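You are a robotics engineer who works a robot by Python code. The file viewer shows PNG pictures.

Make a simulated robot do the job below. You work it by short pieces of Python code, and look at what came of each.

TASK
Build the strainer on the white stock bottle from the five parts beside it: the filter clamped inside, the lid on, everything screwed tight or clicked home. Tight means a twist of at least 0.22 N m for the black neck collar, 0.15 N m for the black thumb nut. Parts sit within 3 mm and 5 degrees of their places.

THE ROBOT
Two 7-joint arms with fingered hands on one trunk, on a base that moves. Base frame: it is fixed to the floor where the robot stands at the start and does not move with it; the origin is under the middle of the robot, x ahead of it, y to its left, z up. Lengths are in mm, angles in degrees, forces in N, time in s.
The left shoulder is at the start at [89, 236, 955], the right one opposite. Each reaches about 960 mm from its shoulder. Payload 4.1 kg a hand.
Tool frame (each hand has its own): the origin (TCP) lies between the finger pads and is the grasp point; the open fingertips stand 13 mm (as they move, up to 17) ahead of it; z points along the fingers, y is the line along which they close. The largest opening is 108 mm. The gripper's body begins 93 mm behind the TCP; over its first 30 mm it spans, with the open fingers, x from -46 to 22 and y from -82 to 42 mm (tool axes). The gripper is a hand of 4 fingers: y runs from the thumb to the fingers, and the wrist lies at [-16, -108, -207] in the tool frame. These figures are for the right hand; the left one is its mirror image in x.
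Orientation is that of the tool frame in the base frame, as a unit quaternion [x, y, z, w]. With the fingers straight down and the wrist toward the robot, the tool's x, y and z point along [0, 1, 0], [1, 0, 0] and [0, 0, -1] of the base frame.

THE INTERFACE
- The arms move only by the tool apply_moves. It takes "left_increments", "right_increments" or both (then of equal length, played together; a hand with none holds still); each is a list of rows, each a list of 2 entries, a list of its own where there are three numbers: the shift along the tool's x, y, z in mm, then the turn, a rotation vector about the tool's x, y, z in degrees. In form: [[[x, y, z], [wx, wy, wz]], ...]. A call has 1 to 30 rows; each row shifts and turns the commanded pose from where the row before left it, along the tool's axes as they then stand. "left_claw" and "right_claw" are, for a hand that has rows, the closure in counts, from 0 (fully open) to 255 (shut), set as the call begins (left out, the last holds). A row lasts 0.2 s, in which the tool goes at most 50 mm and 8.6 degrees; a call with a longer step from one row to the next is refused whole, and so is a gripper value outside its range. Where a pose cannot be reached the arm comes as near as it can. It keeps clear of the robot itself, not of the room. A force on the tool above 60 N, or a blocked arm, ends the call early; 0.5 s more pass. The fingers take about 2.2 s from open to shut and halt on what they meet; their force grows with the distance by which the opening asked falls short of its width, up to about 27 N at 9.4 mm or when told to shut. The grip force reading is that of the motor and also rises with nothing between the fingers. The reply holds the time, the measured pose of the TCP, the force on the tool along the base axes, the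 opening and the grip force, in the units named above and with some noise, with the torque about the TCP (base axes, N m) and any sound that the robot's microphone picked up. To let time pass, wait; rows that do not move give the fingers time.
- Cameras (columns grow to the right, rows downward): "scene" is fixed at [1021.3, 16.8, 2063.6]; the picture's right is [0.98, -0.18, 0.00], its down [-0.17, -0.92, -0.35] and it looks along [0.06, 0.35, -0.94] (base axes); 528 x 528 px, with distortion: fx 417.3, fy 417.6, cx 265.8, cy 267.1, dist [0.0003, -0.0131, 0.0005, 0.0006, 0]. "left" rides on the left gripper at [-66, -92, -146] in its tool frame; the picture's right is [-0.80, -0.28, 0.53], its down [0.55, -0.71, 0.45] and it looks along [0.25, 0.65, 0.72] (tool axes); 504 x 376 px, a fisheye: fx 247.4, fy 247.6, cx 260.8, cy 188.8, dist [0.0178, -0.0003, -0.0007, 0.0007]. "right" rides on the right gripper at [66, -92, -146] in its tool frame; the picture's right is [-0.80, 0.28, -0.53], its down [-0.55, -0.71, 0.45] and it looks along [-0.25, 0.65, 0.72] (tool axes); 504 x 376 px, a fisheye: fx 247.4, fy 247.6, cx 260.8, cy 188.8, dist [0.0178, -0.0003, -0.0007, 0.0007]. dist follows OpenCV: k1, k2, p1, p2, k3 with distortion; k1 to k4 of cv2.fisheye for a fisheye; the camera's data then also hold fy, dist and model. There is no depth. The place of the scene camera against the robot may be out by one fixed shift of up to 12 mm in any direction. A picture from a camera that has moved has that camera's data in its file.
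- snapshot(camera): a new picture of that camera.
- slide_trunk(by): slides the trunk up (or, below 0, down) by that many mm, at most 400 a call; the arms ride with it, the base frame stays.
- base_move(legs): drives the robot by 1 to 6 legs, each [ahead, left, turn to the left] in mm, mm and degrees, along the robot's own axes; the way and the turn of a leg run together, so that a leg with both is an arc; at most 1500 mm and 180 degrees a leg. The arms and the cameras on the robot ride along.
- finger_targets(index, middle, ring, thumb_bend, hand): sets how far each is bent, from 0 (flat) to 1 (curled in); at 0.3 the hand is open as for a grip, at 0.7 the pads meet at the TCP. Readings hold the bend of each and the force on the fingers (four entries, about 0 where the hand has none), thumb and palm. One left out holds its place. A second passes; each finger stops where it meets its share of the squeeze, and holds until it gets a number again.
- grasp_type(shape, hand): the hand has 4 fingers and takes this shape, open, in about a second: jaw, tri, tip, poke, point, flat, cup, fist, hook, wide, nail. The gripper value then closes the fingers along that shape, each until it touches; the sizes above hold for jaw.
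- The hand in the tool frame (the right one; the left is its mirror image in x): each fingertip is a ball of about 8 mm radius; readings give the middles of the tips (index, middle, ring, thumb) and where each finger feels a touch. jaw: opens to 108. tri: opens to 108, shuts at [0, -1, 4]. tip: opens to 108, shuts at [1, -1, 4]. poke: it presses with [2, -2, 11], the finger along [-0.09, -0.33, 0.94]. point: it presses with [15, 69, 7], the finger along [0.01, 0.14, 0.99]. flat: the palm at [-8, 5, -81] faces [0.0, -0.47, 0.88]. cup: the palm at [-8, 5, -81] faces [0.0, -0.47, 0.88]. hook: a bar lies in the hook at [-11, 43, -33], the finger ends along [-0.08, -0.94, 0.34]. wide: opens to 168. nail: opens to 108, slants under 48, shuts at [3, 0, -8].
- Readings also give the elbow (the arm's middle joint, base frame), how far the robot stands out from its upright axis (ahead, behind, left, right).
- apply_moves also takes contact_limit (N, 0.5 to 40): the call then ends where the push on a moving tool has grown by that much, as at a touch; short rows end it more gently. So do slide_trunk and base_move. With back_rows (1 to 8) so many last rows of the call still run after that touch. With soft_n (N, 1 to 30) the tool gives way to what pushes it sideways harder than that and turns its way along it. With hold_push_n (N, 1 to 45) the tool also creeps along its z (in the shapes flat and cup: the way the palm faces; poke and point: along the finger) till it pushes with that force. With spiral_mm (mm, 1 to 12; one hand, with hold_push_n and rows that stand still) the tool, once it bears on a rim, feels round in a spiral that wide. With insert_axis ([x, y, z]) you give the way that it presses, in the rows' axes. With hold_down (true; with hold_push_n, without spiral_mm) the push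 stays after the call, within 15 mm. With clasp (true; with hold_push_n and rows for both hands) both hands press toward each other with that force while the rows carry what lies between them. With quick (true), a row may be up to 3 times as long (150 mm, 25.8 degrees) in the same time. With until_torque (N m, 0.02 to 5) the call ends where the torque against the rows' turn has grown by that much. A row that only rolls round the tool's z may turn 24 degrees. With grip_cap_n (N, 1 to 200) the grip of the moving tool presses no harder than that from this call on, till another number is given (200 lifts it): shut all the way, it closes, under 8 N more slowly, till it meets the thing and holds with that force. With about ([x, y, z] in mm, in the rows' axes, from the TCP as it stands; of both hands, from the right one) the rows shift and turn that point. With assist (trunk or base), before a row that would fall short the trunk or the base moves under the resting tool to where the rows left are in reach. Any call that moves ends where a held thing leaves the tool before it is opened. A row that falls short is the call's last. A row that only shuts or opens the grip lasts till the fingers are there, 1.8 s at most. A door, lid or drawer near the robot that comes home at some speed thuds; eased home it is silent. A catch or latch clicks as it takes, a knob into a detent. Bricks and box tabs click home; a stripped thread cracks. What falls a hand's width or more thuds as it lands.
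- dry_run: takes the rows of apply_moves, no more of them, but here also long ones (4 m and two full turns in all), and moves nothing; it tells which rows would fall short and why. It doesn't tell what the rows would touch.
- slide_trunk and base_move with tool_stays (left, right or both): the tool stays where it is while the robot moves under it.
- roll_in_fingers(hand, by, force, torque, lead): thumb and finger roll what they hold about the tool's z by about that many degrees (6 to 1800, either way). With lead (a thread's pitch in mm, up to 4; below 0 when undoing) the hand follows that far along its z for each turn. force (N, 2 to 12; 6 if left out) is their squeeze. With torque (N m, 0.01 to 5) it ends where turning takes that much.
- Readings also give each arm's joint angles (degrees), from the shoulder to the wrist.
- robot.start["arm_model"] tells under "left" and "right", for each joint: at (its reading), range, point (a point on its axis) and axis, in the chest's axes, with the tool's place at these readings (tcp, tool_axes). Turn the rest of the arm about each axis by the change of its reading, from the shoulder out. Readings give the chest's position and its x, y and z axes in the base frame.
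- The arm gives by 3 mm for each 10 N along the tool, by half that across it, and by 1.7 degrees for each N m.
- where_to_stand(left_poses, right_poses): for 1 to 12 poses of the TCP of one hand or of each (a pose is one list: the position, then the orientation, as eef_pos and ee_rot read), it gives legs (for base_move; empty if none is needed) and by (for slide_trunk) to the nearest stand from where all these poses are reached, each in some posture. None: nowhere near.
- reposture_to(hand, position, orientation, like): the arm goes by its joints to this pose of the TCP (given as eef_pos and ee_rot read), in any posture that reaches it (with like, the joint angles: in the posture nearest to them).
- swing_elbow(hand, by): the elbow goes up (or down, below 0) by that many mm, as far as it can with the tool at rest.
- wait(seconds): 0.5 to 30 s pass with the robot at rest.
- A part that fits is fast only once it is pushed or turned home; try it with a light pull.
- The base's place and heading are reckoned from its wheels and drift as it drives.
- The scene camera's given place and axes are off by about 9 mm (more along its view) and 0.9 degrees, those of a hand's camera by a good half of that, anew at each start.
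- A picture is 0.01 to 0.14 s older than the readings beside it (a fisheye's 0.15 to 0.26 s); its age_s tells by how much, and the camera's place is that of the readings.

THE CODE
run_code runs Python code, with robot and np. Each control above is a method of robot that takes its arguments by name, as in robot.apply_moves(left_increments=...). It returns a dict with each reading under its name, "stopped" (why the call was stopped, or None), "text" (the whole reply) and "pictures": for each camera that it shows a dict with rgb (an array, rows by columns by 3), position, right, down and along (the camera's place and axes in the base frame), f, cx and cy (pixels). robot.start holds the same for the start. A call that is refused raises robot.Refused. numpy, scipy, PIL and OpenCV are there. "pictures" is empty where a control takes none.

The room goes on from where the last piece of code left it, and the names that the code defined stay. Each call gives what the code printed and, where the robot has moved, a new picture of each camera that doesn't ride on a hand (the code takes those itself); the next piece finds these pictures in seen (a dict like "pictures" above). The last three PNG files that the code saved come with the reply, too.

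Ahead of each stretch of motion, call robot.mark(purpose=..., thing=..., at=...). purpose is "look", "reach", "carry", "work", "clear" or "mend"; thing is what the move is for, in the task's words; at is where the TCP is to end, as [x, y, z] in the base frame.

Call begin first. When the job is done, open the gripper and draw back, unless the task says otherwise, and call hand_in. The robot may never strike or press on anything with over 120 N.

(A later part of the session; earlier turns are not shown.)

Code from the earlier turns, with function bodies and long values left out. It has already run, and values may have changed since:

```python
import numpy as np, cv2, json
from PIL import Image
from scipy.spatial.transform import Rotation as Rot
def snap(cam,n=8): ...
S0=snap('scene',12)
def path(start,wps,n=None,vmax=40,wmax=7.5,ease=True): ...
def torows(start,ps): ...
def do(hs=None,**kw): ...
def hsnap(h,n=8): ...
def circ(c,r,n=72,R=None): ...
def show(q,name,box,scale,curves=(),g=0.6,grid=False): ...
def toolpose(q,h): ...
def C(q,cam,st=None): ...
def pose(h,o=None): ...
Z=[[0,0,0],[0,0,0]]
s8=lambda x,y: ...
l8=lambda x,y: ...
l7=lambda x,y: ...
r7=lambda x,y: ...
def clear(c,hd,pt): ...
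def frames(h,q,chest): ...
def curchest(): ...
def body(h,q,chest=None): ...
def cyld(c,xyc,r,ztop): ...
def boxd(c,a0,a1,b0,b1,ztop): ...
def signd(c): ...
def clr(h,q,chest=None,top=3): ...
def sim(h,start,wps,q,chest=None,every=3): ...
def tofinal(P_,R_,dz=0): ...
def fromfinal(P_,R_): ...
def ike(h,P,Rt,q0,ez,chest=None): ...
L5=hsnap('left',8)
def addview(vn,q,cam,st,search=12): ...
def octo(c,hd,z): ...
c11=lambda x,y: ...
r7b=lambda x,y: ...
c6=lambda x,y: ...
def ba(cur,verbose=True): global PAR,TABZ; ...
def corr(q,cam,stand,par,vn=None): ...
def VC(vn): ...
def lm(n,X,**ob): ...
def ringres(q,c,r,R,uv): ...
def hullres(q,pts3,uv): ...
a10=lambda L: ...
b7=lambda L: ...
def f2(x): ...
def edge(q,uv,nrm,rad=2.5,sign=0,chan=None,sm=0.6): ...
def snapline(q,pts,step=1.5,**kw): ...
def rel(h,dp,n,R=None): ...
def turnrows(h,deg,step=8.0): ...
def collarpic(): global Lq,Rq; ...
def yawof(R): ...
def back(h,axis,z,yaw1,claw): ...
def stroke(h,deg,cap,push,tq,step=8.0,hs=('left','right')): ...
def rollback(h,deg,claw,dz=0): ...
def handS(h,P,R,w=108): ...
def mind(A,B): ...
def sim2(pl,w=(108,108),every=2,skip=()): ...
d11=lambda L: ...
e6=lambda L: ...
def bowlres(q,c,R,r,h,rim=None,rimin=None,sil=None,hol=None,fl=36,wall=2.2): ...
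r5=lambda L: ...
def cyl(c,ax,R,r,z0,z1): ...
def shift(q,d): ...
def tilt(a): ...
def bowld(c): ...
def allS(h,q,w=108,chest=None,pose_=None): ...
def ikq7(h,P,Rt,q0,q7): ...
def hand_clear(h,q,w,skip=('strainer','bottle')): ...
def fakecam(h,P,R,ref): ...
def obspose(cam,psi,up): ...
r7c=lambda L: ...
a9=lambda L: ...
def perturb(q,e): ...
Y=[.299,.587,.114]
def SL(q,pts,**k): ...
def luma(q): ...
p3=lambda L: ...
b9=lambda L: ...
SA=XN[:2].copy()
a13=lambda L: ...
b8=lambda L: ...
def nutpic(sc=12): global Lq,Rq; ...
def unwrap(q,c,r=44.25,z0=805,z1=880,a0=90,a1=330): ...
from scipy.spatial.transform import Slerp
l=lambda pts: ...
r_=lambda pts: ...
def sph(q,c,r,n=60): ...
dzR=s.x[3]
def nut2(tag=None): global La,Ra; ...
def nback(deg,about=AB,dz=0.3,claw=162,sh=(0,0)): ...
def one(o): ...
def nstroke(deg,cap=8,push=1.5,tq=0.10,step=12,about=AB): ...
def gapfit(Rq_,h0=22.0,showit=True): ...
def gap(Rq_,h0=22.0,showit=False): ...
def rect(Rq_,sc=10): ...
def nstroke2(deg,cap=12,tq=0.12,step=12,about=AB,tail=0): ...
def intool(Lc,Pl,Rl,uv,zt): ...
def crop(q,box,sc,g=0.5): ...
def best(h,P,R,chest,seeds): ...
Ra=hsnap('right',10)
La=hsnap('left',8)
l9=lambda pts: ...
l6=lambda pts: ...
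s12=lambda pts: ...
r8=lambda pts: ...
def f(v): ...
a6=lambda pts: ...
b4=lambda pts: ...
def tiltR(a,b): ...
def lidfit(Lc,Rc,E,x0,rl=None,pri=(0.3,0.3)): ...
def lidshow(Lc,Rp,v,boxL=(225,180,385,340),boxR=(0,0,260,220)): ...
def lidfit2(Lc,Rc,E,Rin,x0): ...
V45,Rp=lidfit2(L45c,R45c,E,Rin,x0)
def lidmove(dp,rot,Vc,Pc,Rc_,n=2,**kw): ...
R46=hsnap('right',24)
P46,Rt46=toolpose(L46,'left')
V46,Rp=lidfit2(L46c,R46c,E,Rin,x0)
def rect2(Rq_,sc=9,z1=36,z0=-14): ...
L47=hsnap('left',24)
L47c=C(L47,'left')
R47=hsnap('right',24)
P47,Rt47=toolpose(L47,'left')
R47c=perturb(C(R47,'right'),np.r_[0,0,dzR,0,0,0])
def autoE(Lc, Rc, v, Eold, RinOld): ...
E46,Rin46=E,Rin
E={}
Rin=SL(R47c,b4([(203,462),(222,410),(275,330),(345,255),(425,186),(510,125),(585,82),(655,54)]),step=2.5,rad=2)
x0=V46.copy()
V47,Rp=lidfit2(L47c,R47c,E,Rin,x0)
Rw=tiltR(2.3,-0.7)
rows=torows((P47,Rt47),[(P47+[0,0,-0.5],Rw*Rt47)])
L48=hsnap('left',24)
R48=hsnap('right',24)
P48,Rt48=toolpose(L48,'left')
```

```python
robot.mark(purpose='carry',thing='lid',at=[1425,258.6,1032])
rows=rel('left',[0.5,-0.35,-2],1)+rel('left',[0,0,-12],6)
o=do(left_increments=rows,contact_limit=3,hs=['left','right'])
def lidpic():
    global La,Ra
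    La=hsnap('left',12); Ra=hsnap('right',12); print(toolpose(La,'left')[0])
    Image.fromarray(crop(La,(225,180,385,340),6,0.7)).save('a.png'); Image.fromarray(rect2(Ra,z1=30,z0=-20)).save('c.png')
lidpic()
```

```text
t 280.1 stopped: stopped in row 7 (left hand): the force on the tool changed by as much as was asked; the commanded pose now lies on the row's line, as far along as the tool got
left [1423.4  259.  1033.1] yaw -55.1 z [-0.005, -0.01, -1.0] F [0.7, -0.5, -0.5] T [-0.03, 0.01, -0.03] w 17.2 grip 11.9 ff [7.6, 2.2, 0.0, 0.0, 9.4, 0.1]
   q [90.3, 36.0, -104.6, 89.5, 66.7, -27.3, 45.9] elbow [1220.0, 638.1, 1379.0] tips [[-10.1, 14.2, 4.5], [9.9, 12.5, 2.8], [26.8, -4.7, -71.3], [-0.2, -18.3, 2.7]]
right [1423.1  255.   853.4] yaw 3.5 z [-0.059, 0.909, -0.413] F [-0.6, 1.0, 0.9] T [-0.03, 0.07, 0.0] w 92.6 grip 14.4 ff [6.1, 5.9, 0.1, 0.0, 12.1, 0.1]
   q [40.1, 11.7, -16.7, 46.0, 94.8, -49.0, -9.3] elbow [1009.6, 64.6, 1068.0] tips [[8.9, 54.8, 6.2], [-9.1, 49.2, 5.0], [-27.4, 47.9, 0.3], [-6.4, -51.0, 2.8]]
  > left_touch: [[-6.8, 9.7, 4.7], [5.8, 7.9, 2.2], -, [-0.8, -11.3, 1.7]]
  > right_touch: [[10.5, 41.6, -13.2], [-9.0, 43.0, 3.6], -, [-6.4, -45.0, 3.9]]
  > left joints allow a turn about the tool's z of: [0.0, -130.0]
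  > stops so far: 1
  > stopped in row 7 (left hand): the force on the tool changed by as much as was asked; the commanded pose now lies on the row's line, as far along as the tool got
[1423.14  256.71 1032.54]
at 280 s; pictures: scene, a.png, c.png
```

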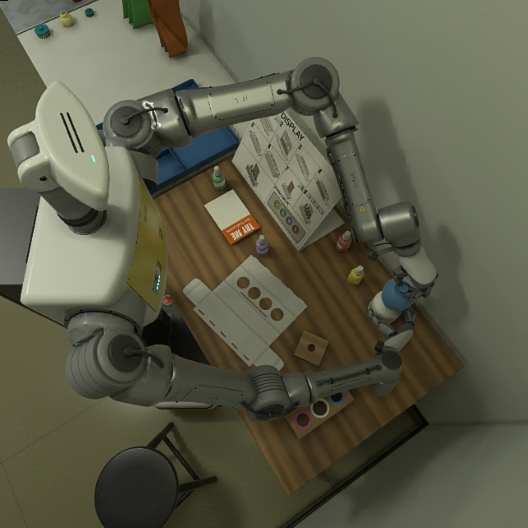

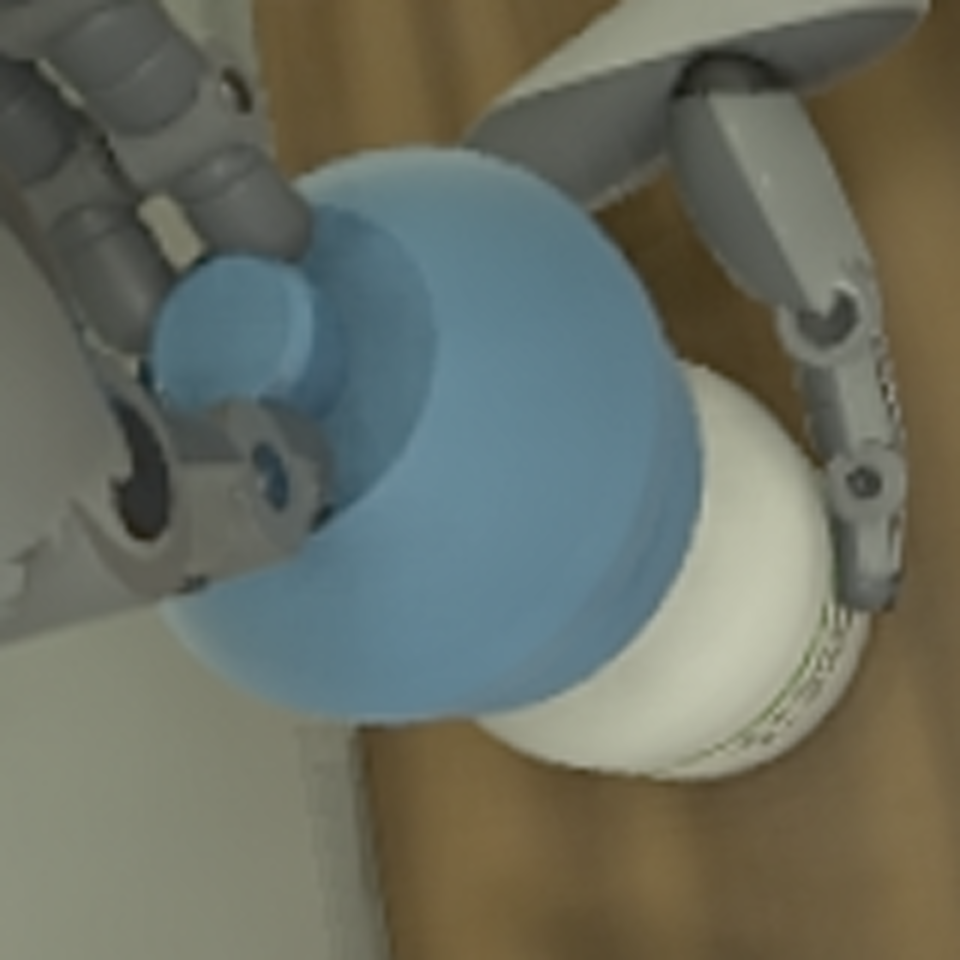

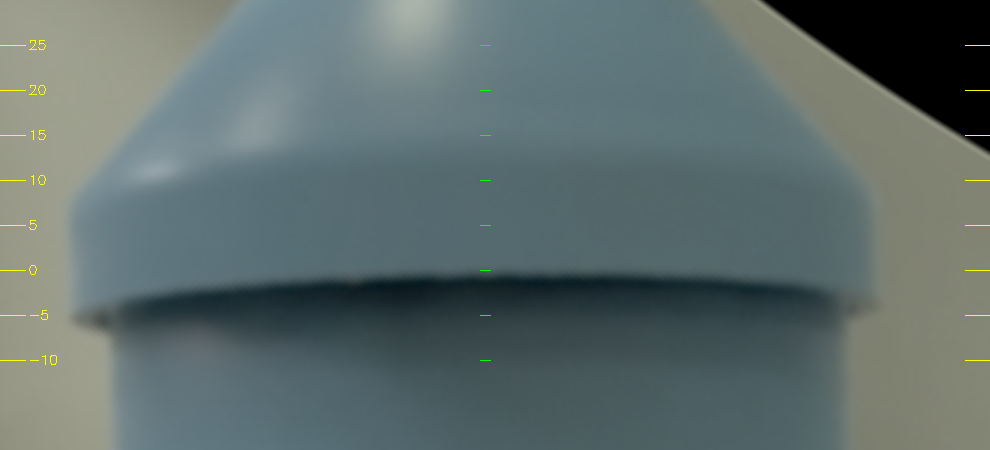

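```python
robot.mark(purpose='work',thing='lid',at=[1423.5,258,1029])
axd=pose('left')[1].inv().apply([0,0,-1.]).tolist()
o=do(left_increments=[Z]*6,hold_push_n=16,insert_axis=axd,hs=['left','right'])
Rb=Ra; lidpic(); Image.fromarray(np.vstack([rect2(q,z1=30,z0=-20) for q in (Rb,Ra)])).save('c.png')
```

```text
t 281.8 stopped: None
left [1424.1  258.2 1031.5] yaw -55.1 z [-0.003, -0.011, -1.0] F [-0.1, 0.9, 16.7] T [0.23, 0.17, -0.04] w 17.1 grip 14.4 ff [11.4, 2.9, 0.0, 0.0, 23.3, 0.1]
   q [89.9, 35.7, -104.5, 88.9, 67.0, -27.1, 45.2] elbow [1219.9, 635.8, 1376.4] tips [[-10.1, 14.2, 4.5], [9.9, 12.5, 2.8], [26.8, -4.7, -71.3], [-0.2, -18.3, 2.7]]
right [1424.5  255.5  856. ] yaw 3.6 z [-0.062, 0.909, -0.412] F [2.4, -1.4, 0.4] T [0.02, 0.03, 0.09] w 92.6 grip 14.1 ff [6.7, 6.5, 0.3, 0.1, 11.2, 0.0]
   q [40.4, 11.6, -16.5, 45.2, 95.0, -49.3, -10.0] elbow [1012.3, 64.7, 1068.3] tips [[8.9, 54.8, 6.2], [-9.2, 49.3, 4.8], [-27.4, 47.9, 0.3], [-6.4, -51.0, 2.8]]
  > left_mean force: [-0.4, 1.18, 13.93]
  > left_touch: [[-7.4, 11.4, 5.0], [6.0, 8.2, 2.1], -, [-1.8, -17.8, 8.3]]
  > right_mean force: [1.98, -0.52, 0.12]
  > right_touch: [[9.8, 41.3, -12.6], [-9.0, 42.7, 3.2], [-27.2, 40.9, 1.9], [-6.4, -45.2, 3.9]]
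  > left joints allow a turn about the tool's z of: [0.0, -130.0]
  > heard: snap
  > stops so far: 1
[1423.26  256.88 1031.19]
at 282 s; pictures: scene, a.png, c.png
```

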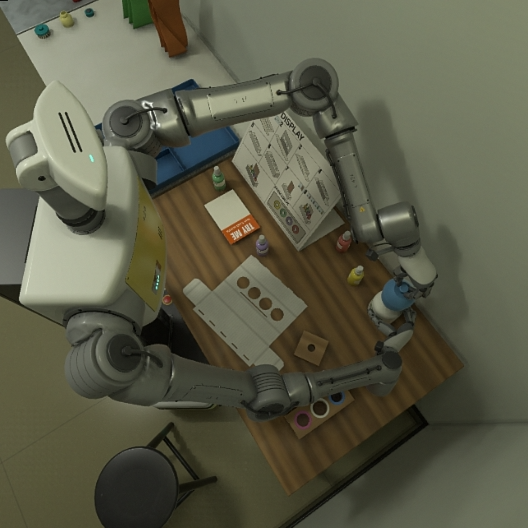

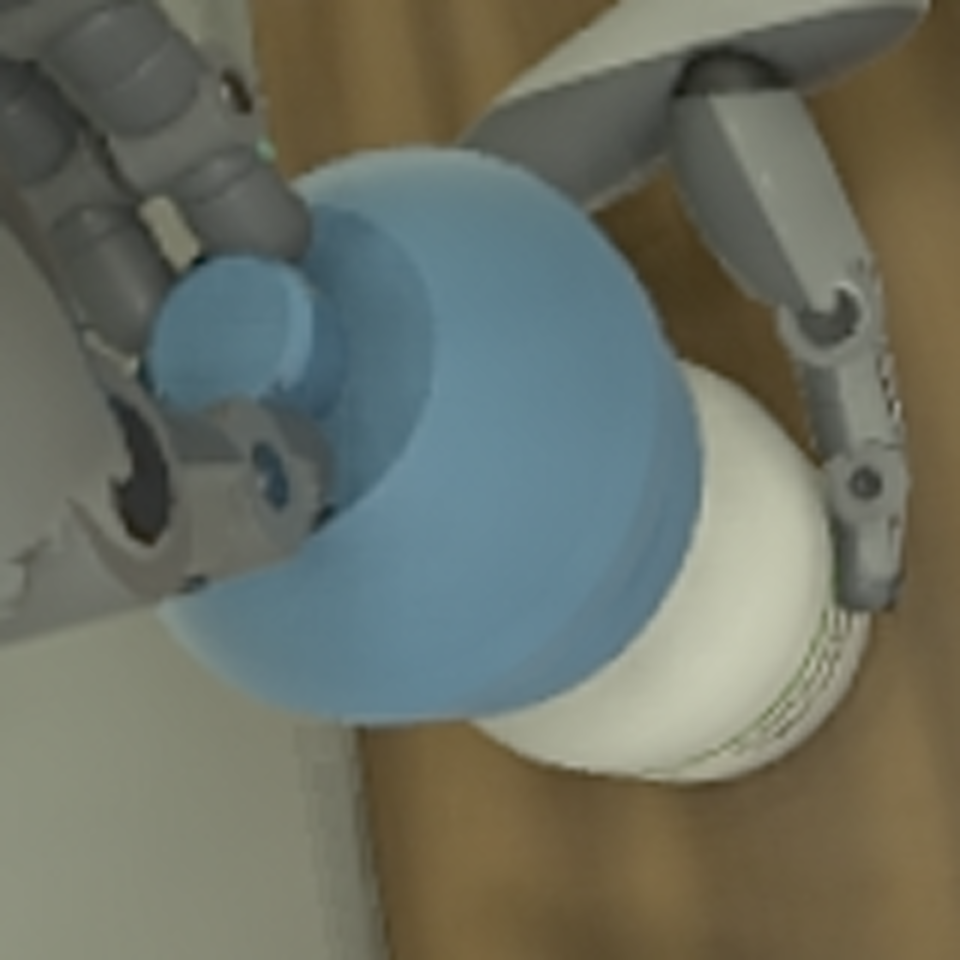

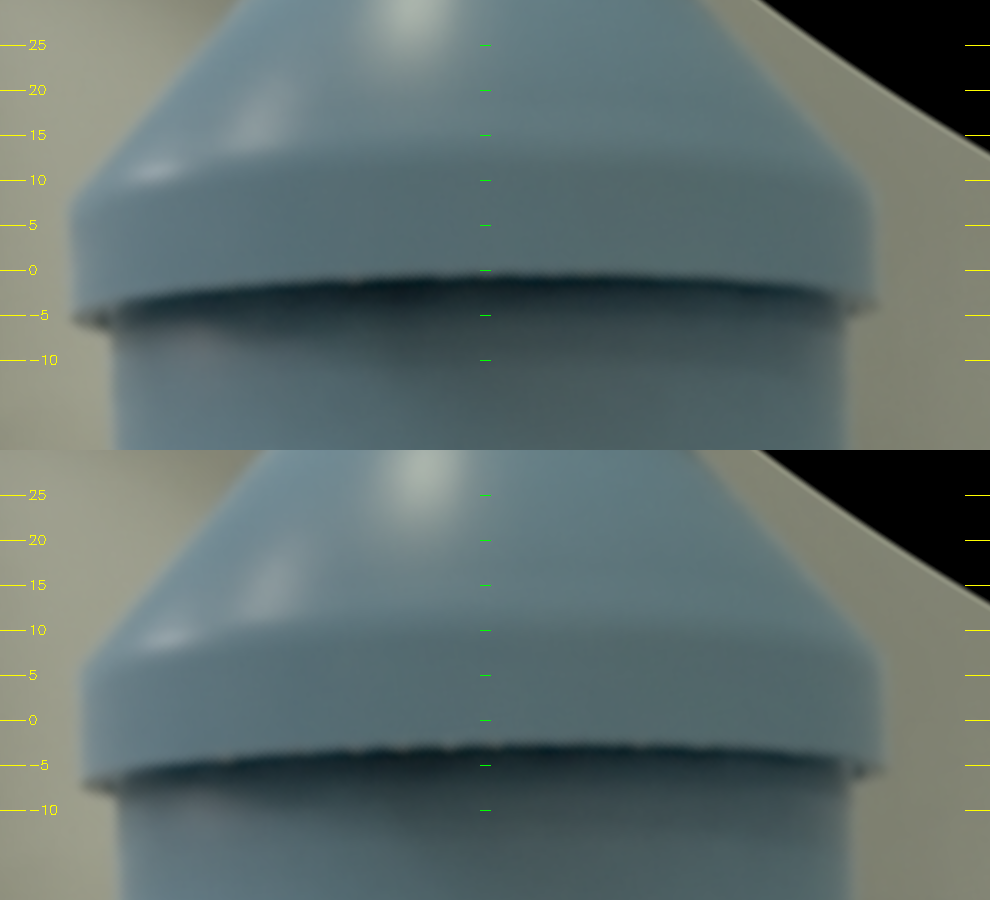

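```python
robot.mark(purpose='work',thing='lid',at=[1423.5,257.5,1035])
o=do(left_increments=rel('left',[0,0,5.0],2),hs=['left','right'])
Fz=o['left_contact_force'][2]
if Fz>-3:
    o=do(left_increments=rel('left',[0,0,6.0],5)+[Z,Z],contact_limit=max(3.0,4+Fz),hs=['left','right'])
Rb=Ra; lidpic(); Image.fromarray(np.vstack([rect2(q,z1=30,z0=-20) for q in (Rb,Ra)])).save('c.png')
```

```text
t 282.7 stopped: None
left [1424.1  258.5 1031.6] yaw -55.0 z [-0.003, -0.011, -1.0] F [-0.2, 0.1, 6.7] T [0.07, 0.03, -0.06] w 17.1 grip 13.8 ff [11.1, 3.5, 0.1, 0.0, 15.6, 0.1]
   q [89.8, 36.0, -104.3, 89.3, 66.6, -27.3, 45.5] elbow [1219.2, 636.0, 1375.5] tips [[-10.1, 14.2, 4.5], [9.9, 12.5, 2.8], [26.8, -4.7, -71.3], [-0.4, -16.3, 3.2]]
right [1424.7  255.6  856. ] yaw 3.6 z [-0.062, 0.909, -0.412] F [0.4, -0.8, 0.5] T [0.06, 0.04, 0.04] w 92.8 grip 14.0 ff [5.8, 6.3, 0.1, 0.1, 11.5, 0.1]
   q [40.2, 11.6, -16.6, 45.7, 94.9, -49.2, -9.7] elbow [1010.0, 64.9, 1071.7] tips [[8.9, 54.8, 6.2], [-8.3, 47.9, 4.7], [-27.4, 47.9, 0.3], [-6.4, -51.0, 2.8]]
  > left_touch: [[-7.2, 10.7, 3.6], [5.6, 9.8, 1.9], -, [-1.6, -14.0, 4.7]]
  > right_touch: [[9.4, 41.1, -13.2], [-8.7, 42.9, 3.0], -, [-5.6, -45.1, 4.1]]
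  > left joints allow a turn about the tool's z of: [0.0, -130.0]
  > stops so far: 1
t 284.6 stopped: None
left [1424.1  258.9 1033. ] yaw -55.0 z [-0.003, -0.011, -1.0] F [0.2, 0.0, -5.4] T [0.01, 0.01, -0.01] w 16.2 grip 14.0 ff [8.5, 3.0, 0.0, 0.0, 10.9, 0.0]
   q [89.9, 36.2, -104.1, 89.6, 66.4, -27.6, 45.8] elbow [1222.0, 637.9, 1377.9] tips [[-10.1, 14.2, 4.5], [8.3, 13.3, 2.8], [26.8, -4.7, -71.3], [0.0, -17.6, 3.3]]
right [1425.9  254.4  854.3] yaw 3.4 z [-0.056, 0.909, -0.413] F [0.2, -0.9, 3.3] T [0.03, 0.0, -0.01] w 92.7 grip 14.2 ff [5.4, 6.2, 0.1, 0.0, 11.5, 0.0]
   q [40.1, 11.7, -16.7, 46.2, 94.8, -49.0, -9.3] elbow [1007.7, 62.1, 1067.9] tips [[8.9, 54.8, 6.2], [-8.3, 47.9, 4.7], [-27.4, 47.9, 0.3], [-6.4, -51.0, 2.8]]
  > left_mean force: [0.17, 0.44, -4.56]
  > left_touch: [[-8.0, 10.1, 3.4], [6.7, 9.4, 3.4], -, [-1.6, -12.1, 2.5]]
  > right_mean force: [-0.01, 0.01, 2.33]
  > right_touch: [[10.4, 40.9, -12.9], [-9.1, 43.5, 3.6], -, [-5.7, -44.7, 4.0]]
  > left joints allow a turn about the tool's z of: [0.0, -140.0]
  > stops so far: 1
[1424.71  258.33 1032.13]
at 285 s; pictures: scene, a.png, c.png
```

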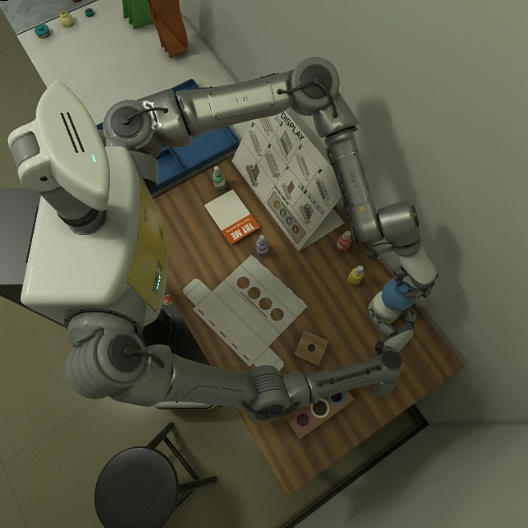

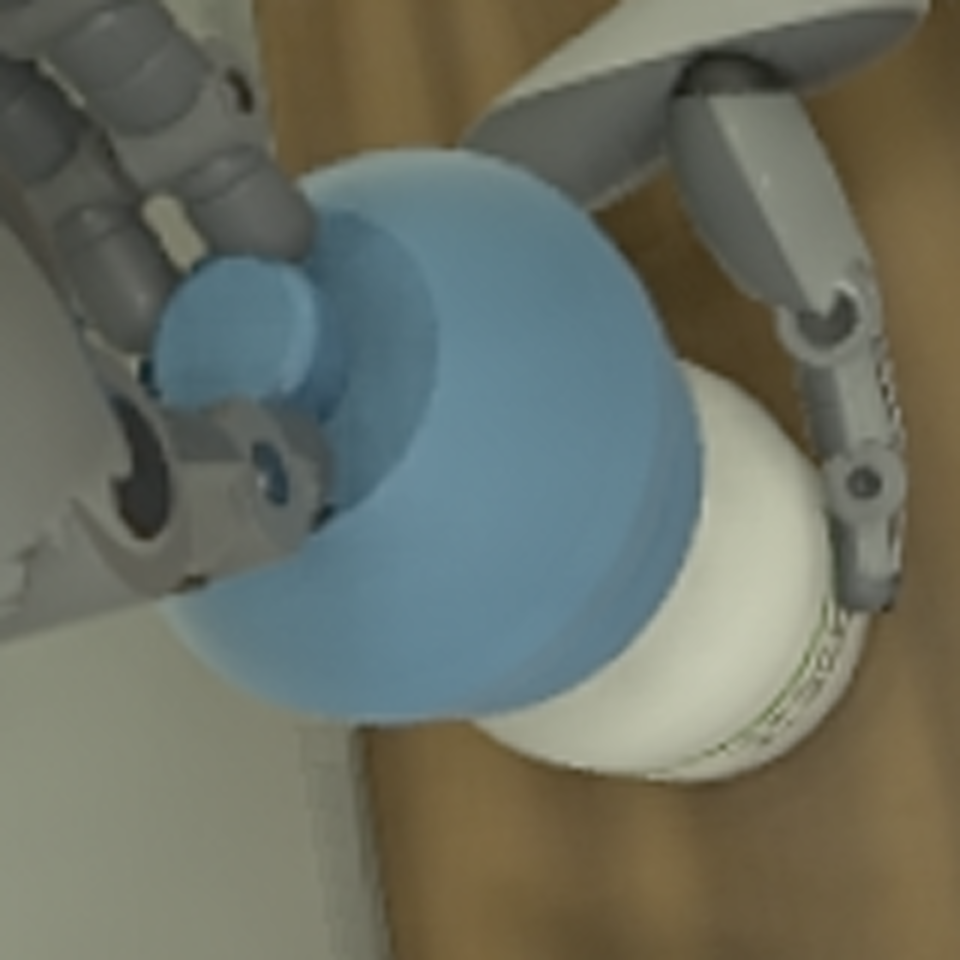

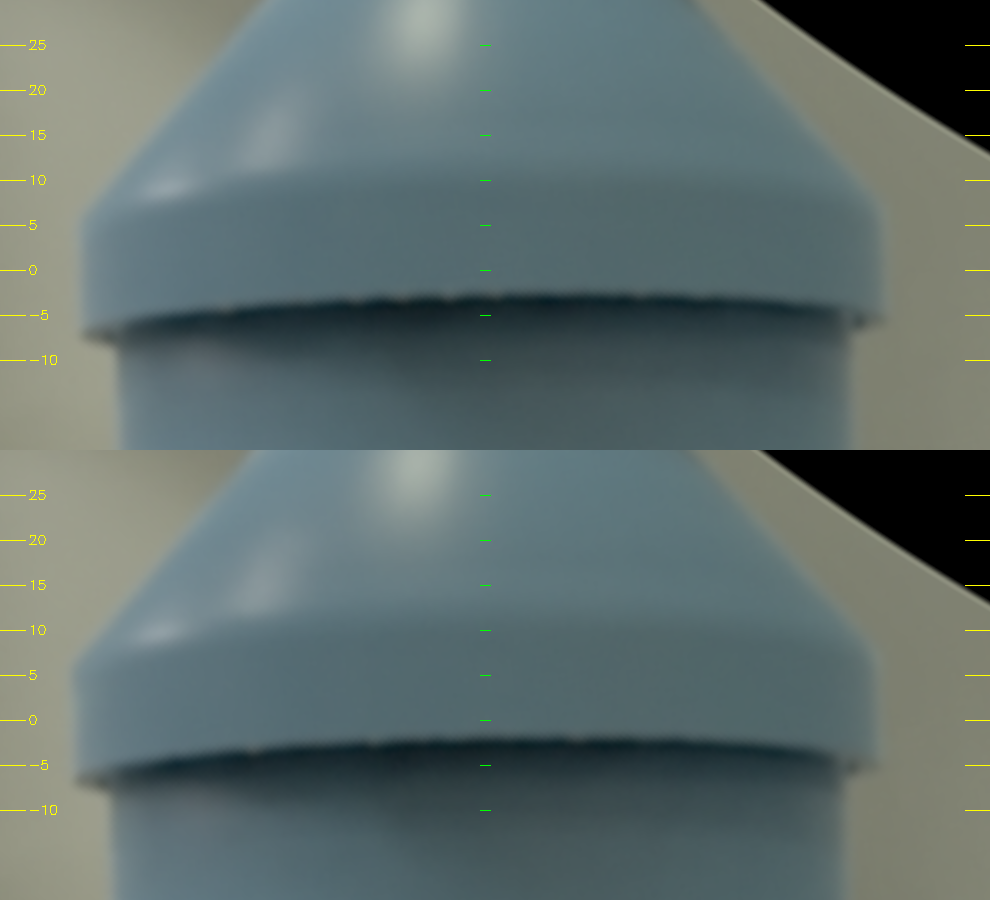

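```python
robot.mark(purpose='clear',thing='lid',at=[1423,259,1060])
o=do(left_increments=[Z]+rel('left',[0,0,26],2),left_claw=140,hs=['left','right'])
Pl,Rl=pose('left'); Pr,Rr=pose('right'); zr_=Rr.apply([0,0,1])
Rw_=Rot.from_quat([0.663,0.728,0.064,0.161]); sl=Slerp([0,1],Rot.concatenate([Rl,Rw_]))
wl=[(np.array([1395,292,1078.]),sl(0.25)),(np.array([1305,385,1040.]),sl(0.9))]
rl=torows((Pl,Rl),path((Pl,Rl),wl,n=9))
wr=[(Pr-60*zr_,Rr),(Pr-105*zr_+[-2,0,4],Rr),(Pr-140*zr_+[-15,0,30],Rr)]
rr=torows((Pr,Rr),path((Pr,Rr),wr,n=8))
PL5={'left_increments':rl,'right_increments':[Z]+rr}
sim2(PL5,w=(108,108),every=2,skip=('lid','filter')); print(robot.dry_run(**PL5)['text'][:100])
Rb=Ra; lidpic(); Image.fromarray(np.vstack([rect2(q,z1=30,z0=-20) for q in (Rb,Ra)])).save('c.png')
```

```text
t 287.3 stopped: None
left [1424.3  257.7 1060. ] yaw -55.0 z [-0.002, -0.013, -1.0] F [-0.7, 0.5, 0.1] T [0.03, 0.02, 0.01] w 48.6 grip 0.1 ff [0.0, 0.1, 0.0, 0.1, 0.1, 0.0]
   q [92.4, 37.5, -103.4, 91.1, 70.0, -28.8, 44.0] elbow [1215.4, 642.6, 1398.5] tips [[-9.2, 31.9, 4.0], [8.4, 32.5, 3.9], [27.4, -7.9, -60.4], [3.0, -33.5, 3.0]]
right [1423.3  255.2  855. ] yaw 3.4 z [-0.058, 0.909, -0.412] F [-0.1, 0.5, 0.7] T [0.02, 0.06, 0.02] w 91.8 grip 13.9 ff [5.3, 5.8, 0.0, 0.0, 11.1, 0.0]
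   q [40.1, 11.7, -16.7, 45.9, 94.8, -49.0, -9.4] elbow [1011.2, 61.6, 1068.6] tips [[8.9, 54.8, 6.2], [-8.3, 47.9, 4.7], [-27.4, 47.9, 0.3], [-6.4, -51.0, 2.8]]
  > right_touch: [[9.7, 41.6, -12.5], [-9.4, 43.5, 5.2], -, [-6.1, -44.6, 4.2]]
  > left joints allow a turn about the tool's z of: [0.0, -140.0]
  > stops so far: 1
0 LR 129 | l [1418  266 1066] q[  91   40 -102   94   62  -31   52] elbz 1389 [('strainer', 58), ('wall', 74)] | r [1425  255  854] q[ 41  11 -16  43  95 -49 -11] elbz 1072 [('bottle', 5), ('table', 16)]
2 LR 163 | l [1391  296 1078] q[ 83  46 -95 107  40 -46  76] elbz 1358 [('strainer', 59), ('wall', 77)] | r [1427  224  867] q[ 41  14 -15  44  96 -52 -10] elbz 1077 [('bottle', 11), ('table', 30)]
4 LR 206 | l [1361  328 1074] q[ 77  49 -92 117  26 -61  94] elbz 1327 [('strainer', 69), ('wall', 86)] | r [1428  183  887] q[ 42  18 -14  45  97 -55  -9] elbz 1085 [('bottle', 36), ('table', 50)]
6 LR 237 | l [1330  360 1061] q[ 70  49 -92 125  15 -77 108] elbz 1293 [('strainer', 89), ('wall', 98)] | r [1427  147  913] q[ 41  21 -14  49  98 -57  -6] elbz 1090 [('bottle', 67), ('strainer', 71)]
8 LR 258 | l [1305  385 1040] q[ 65  48 -93 129   8 -89 118] elbz 1258 [('wall', 103), ('strainer', 107)] | r [1418  128  942] q[ 39  25 -14  58  97 -58   1] elbz 1087 [('strainer', 78), ('bottle', 89)]
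every row is in reach
left fingertips at the last pose, as now bent (base frame): [[1336.0, 375.0, 1
[1424.96  258.93 1059.78]
at 287 s; pictures: scene, a.png, c.png
```

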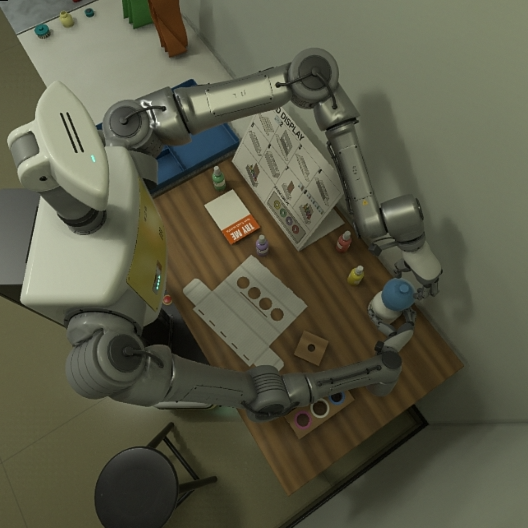

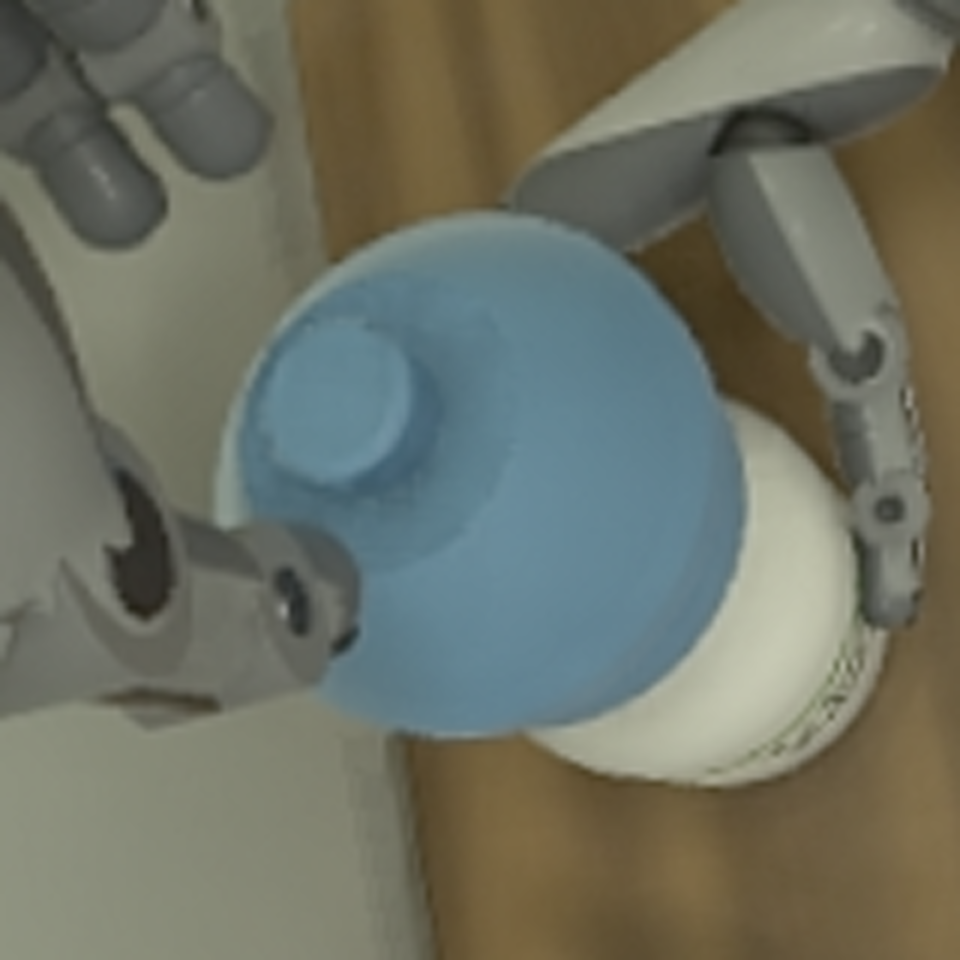

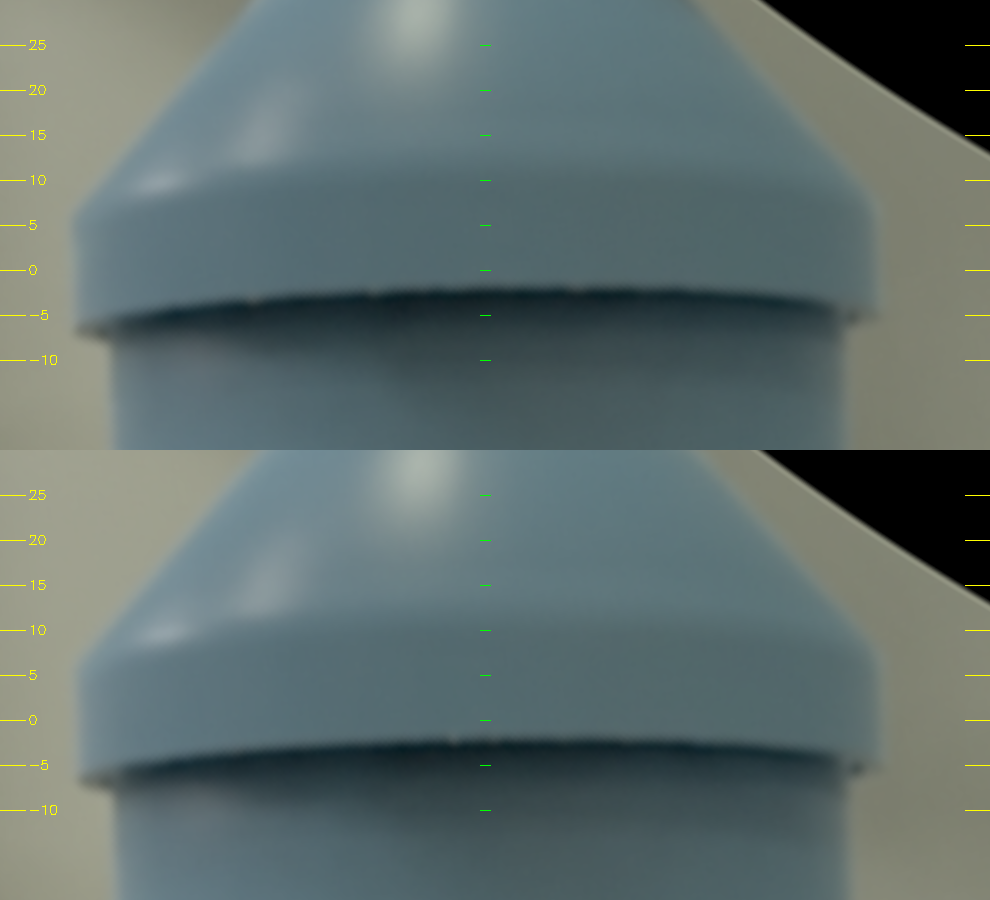

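```python
robot.mark(purpose='clear',thing='white stock bottle',at=[1418,128,942])
o=do(right_increments=[Z],right_claw=0,hs=['right'])
if o['right_width']>102:
    rl=torows((Pl,Rl),path((Pl,Rl),wl,n=9)); rr=torows((Pr,Rr),path((Pr,Rr),wr,n=9))
    o=do(left_increments=rl,right_increments=rr,left_claw=0)
LF=hsnap('left',12); RF=hsnap('right',12); SF=snap('scene',12)
Image.fromarray(crop(LF,(0,0,504,376),2,0.7)).save('a.png'); Image.fromarray(crop(RF,(0,0,504,376),2,0.7)).save('b.png')
Image.fromarray(np.hstack([crop(q,(60,80,480,528),2,0.8) for q in (S0,SF)])).save('c.png')
```

```text
t 289.1 stopped: None
right [1422.5  255.9  854.7] yaw 3.4 z [-0.057, 0.908, -0.414] F [-0.7, -0.4, -0.7] T [0.01, 0.04, -0.04] w 104.7 grip 0.0 ff [0.0, 0.0, 0.0, 0.1, 0.0, 0.1]
   q [39.8, 11.7, -16.8, 46.5, 94.6, -48.9, -9.1] elbow [1007.6, 64.6, 1063.8] tips [[8.5, 60.4, 4.2], [-8.9, 60.4, 4.6], [-28.2, 62.4, 0.3], [-6.9, -61.3, 2.1]]
  > left_mean force: [-0.04, -0.09, 0.04]
  > right_mean force: [-0.07, 0.04, -0.14]
  > right joints allow a turn about the tool's z of: [90.0, 0.0]
  > stops so far: 1
t 292.0 stopped: None
left [1305.9  384.3 1039.4] yaw 0.1 z [0.287, -0.128, -0.949] F [0.2, -0.1, 0.1] T [-0.01, 0.02, 0.02] w 104.5 grip 0.1 ff [0.1, 0.0, 0.0, 0.1, 0.1, 0.0]
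   q [67.0, 48.5, -94.9, 129.3, 8.5, -88.9, 119.5] elbow [1180.1, 758.5, 1268.9] tips [[-9.9, 60.8, 4.2], [9.0, 60.7, 5.0], [27.4, -7.9, -60.4], [6.8, -61.3, 2.2]]
right [1416.6  127.9  944. ] yaw 3.4 z [-0.058, 0.909, -0.412] F [0.5, -0.6, 0.6] T [0.0, 0.0, 0.0] w 104.8 grip 0.0 ff [0.0, 0.0, 0.0, 0.0, 0.0, 0.1]
   q [37.5, 25.2, -13.4, 60.6, 95.9, -58.2, 2.3] elbow [980.7, -25.6, 1084.3] tips [[8.5, 60.4, 4.2], [-8.9, 60.4, 4.6], [-28.2, 62.4, 0.3], [-6.9, -61.3, 2.1]]
  > left joints allow a turn about the tool's z of: [310.0, -60.0]
  > right joints allow a turn about the tool's z of: [100.0, -20.0]
  > stops so far: 1
at 292 s; pictures: scene, a.png, b.png, c.png
```

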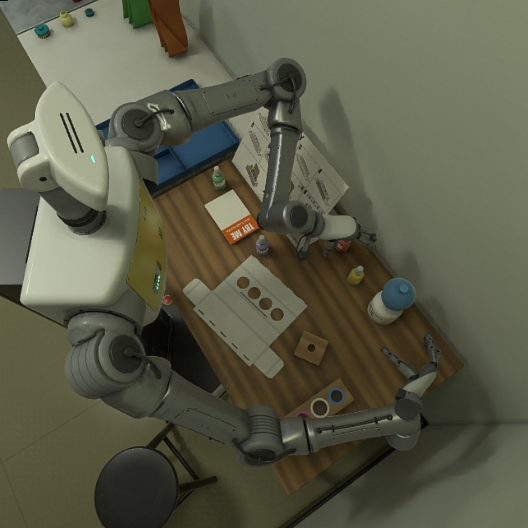

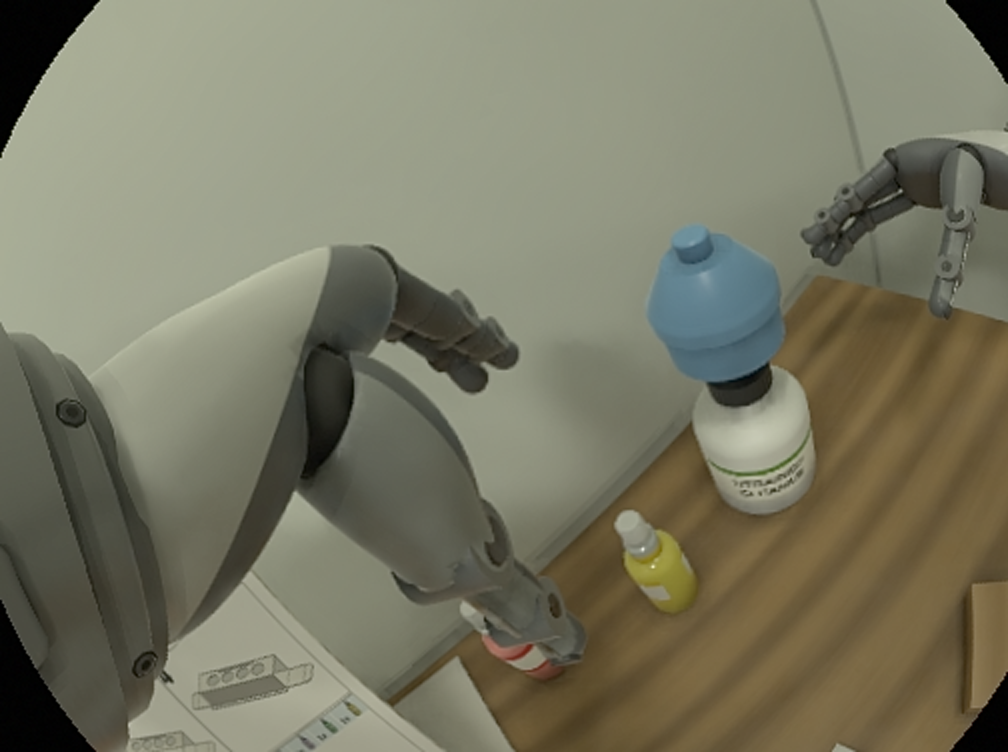

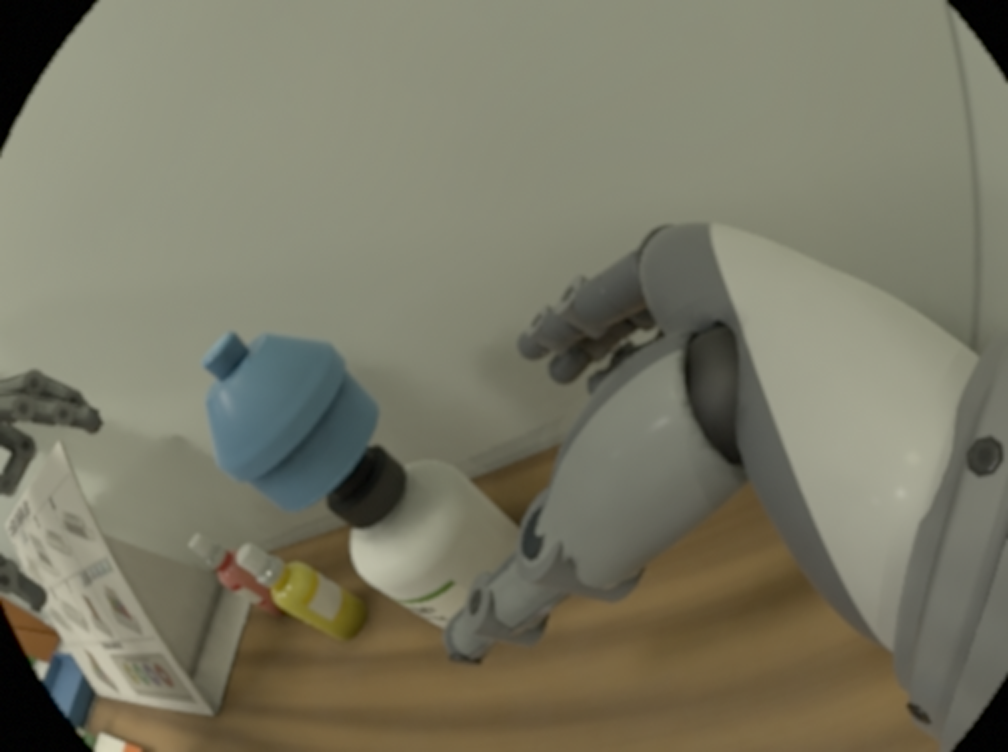

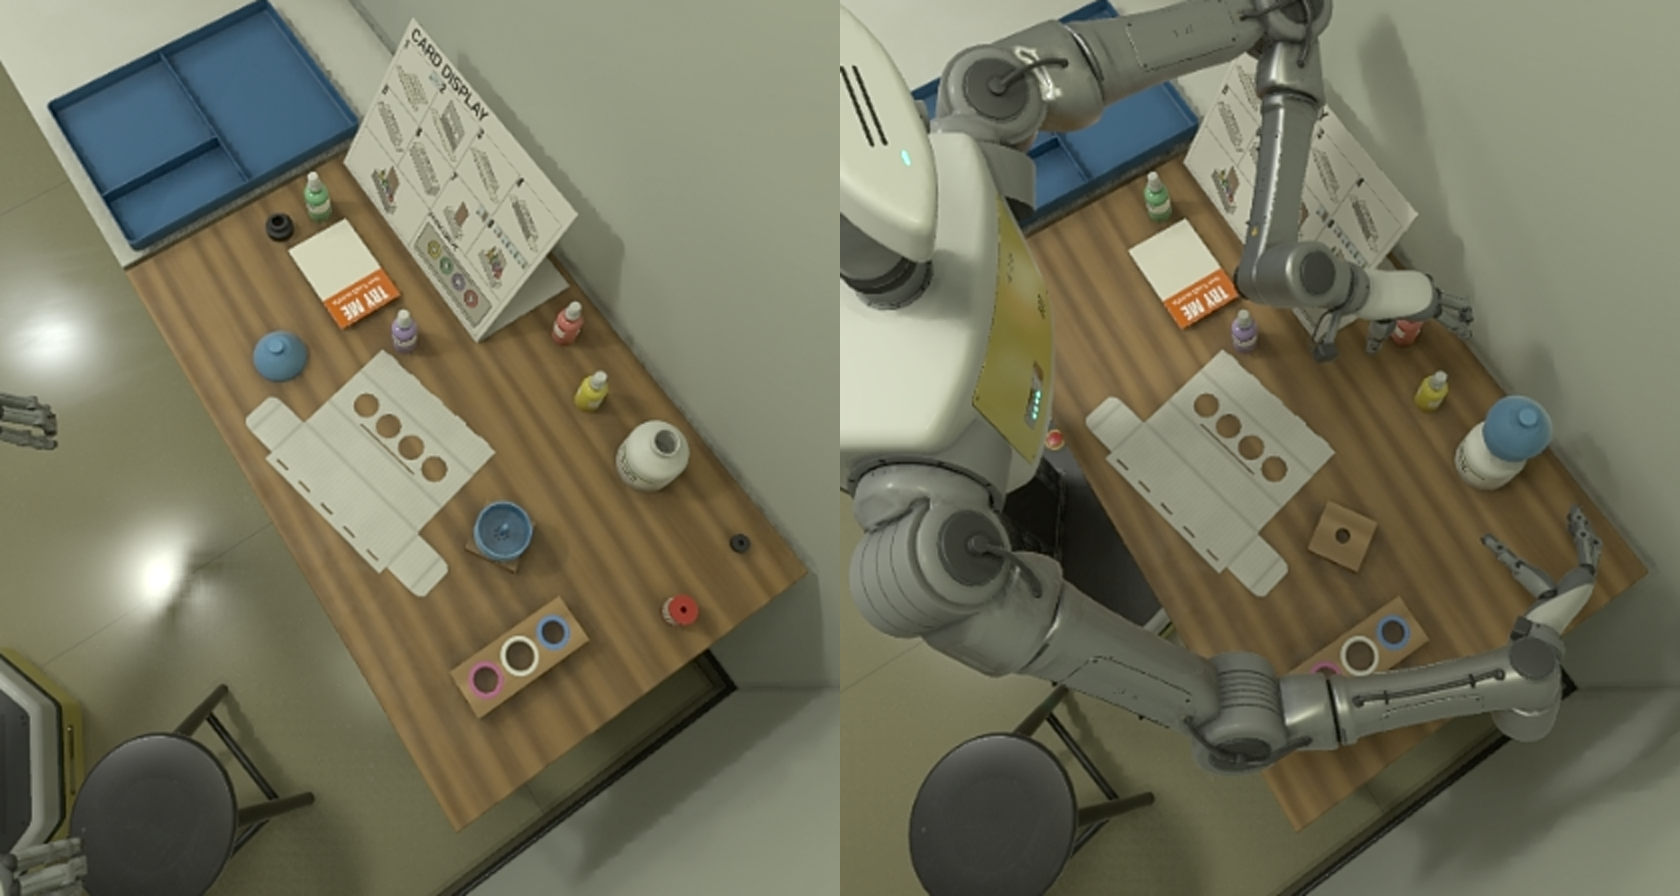

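```python
LFc=C(LF,'left'); cB=np.array([1422.0,256.0])
Image.fromarray(np.vstack([unwrap(C(L5,'left'),SA),unwrap(LFc,cB)])).save('a.png')
cs=[circ([*cB,800],44.25),circ([*cB,953.5],39.25),circ([*cB,983],42.7),circ([*cB,1019],22.5),circ([*cB,1031],11.3)]
show(LFc,'b.png',(305,100,425,270),6,cs,g=0.7); show(perturb(C(RF,'right'),np.r_[0,0,dzR,0,0,0]),'c.png',(90,150,270,330),5,cs,g=0.7)
```

```text
at 292 s; pictures: a.png, b.png, c.png
```

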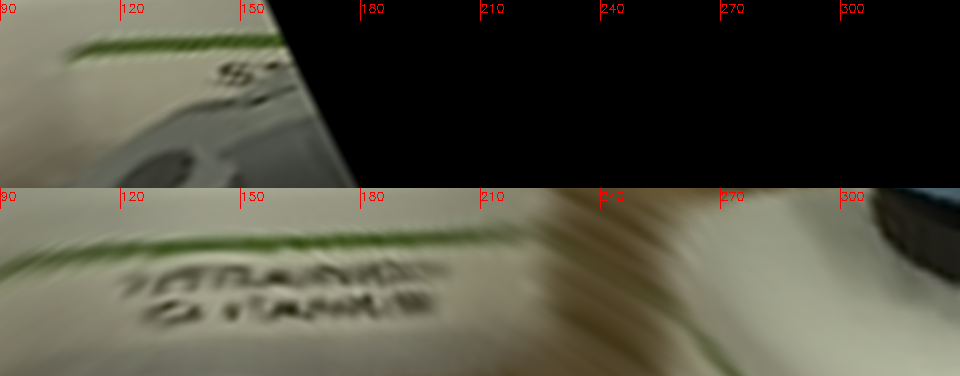

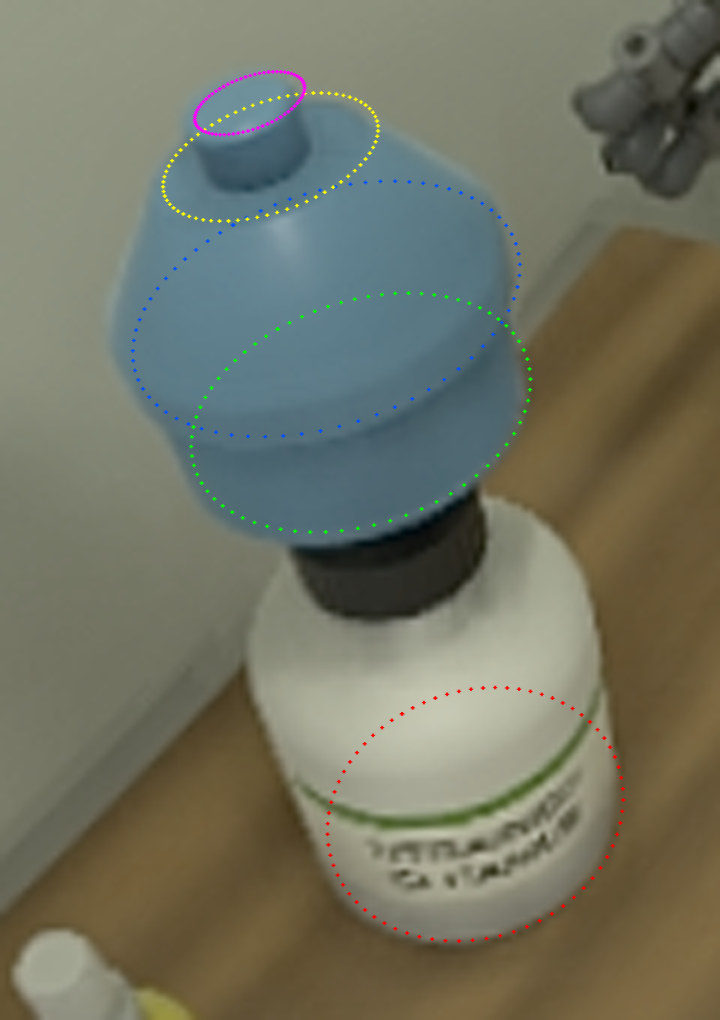

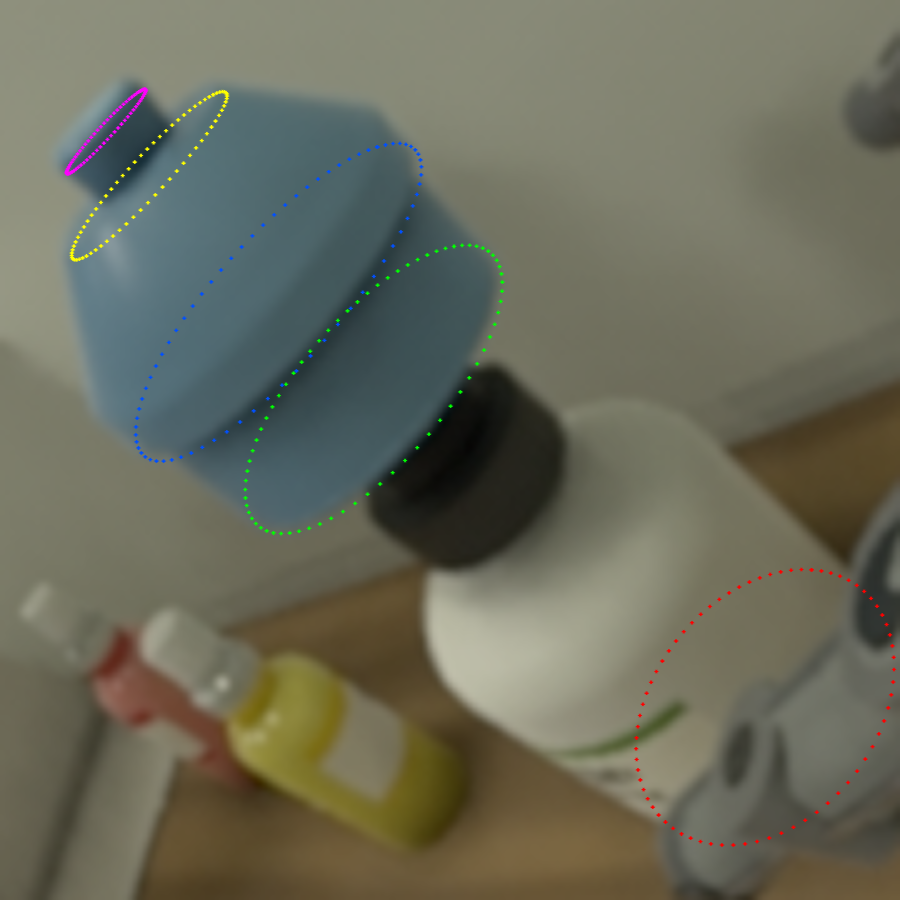

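Request:
hand_in()

```text
Handed in.
```

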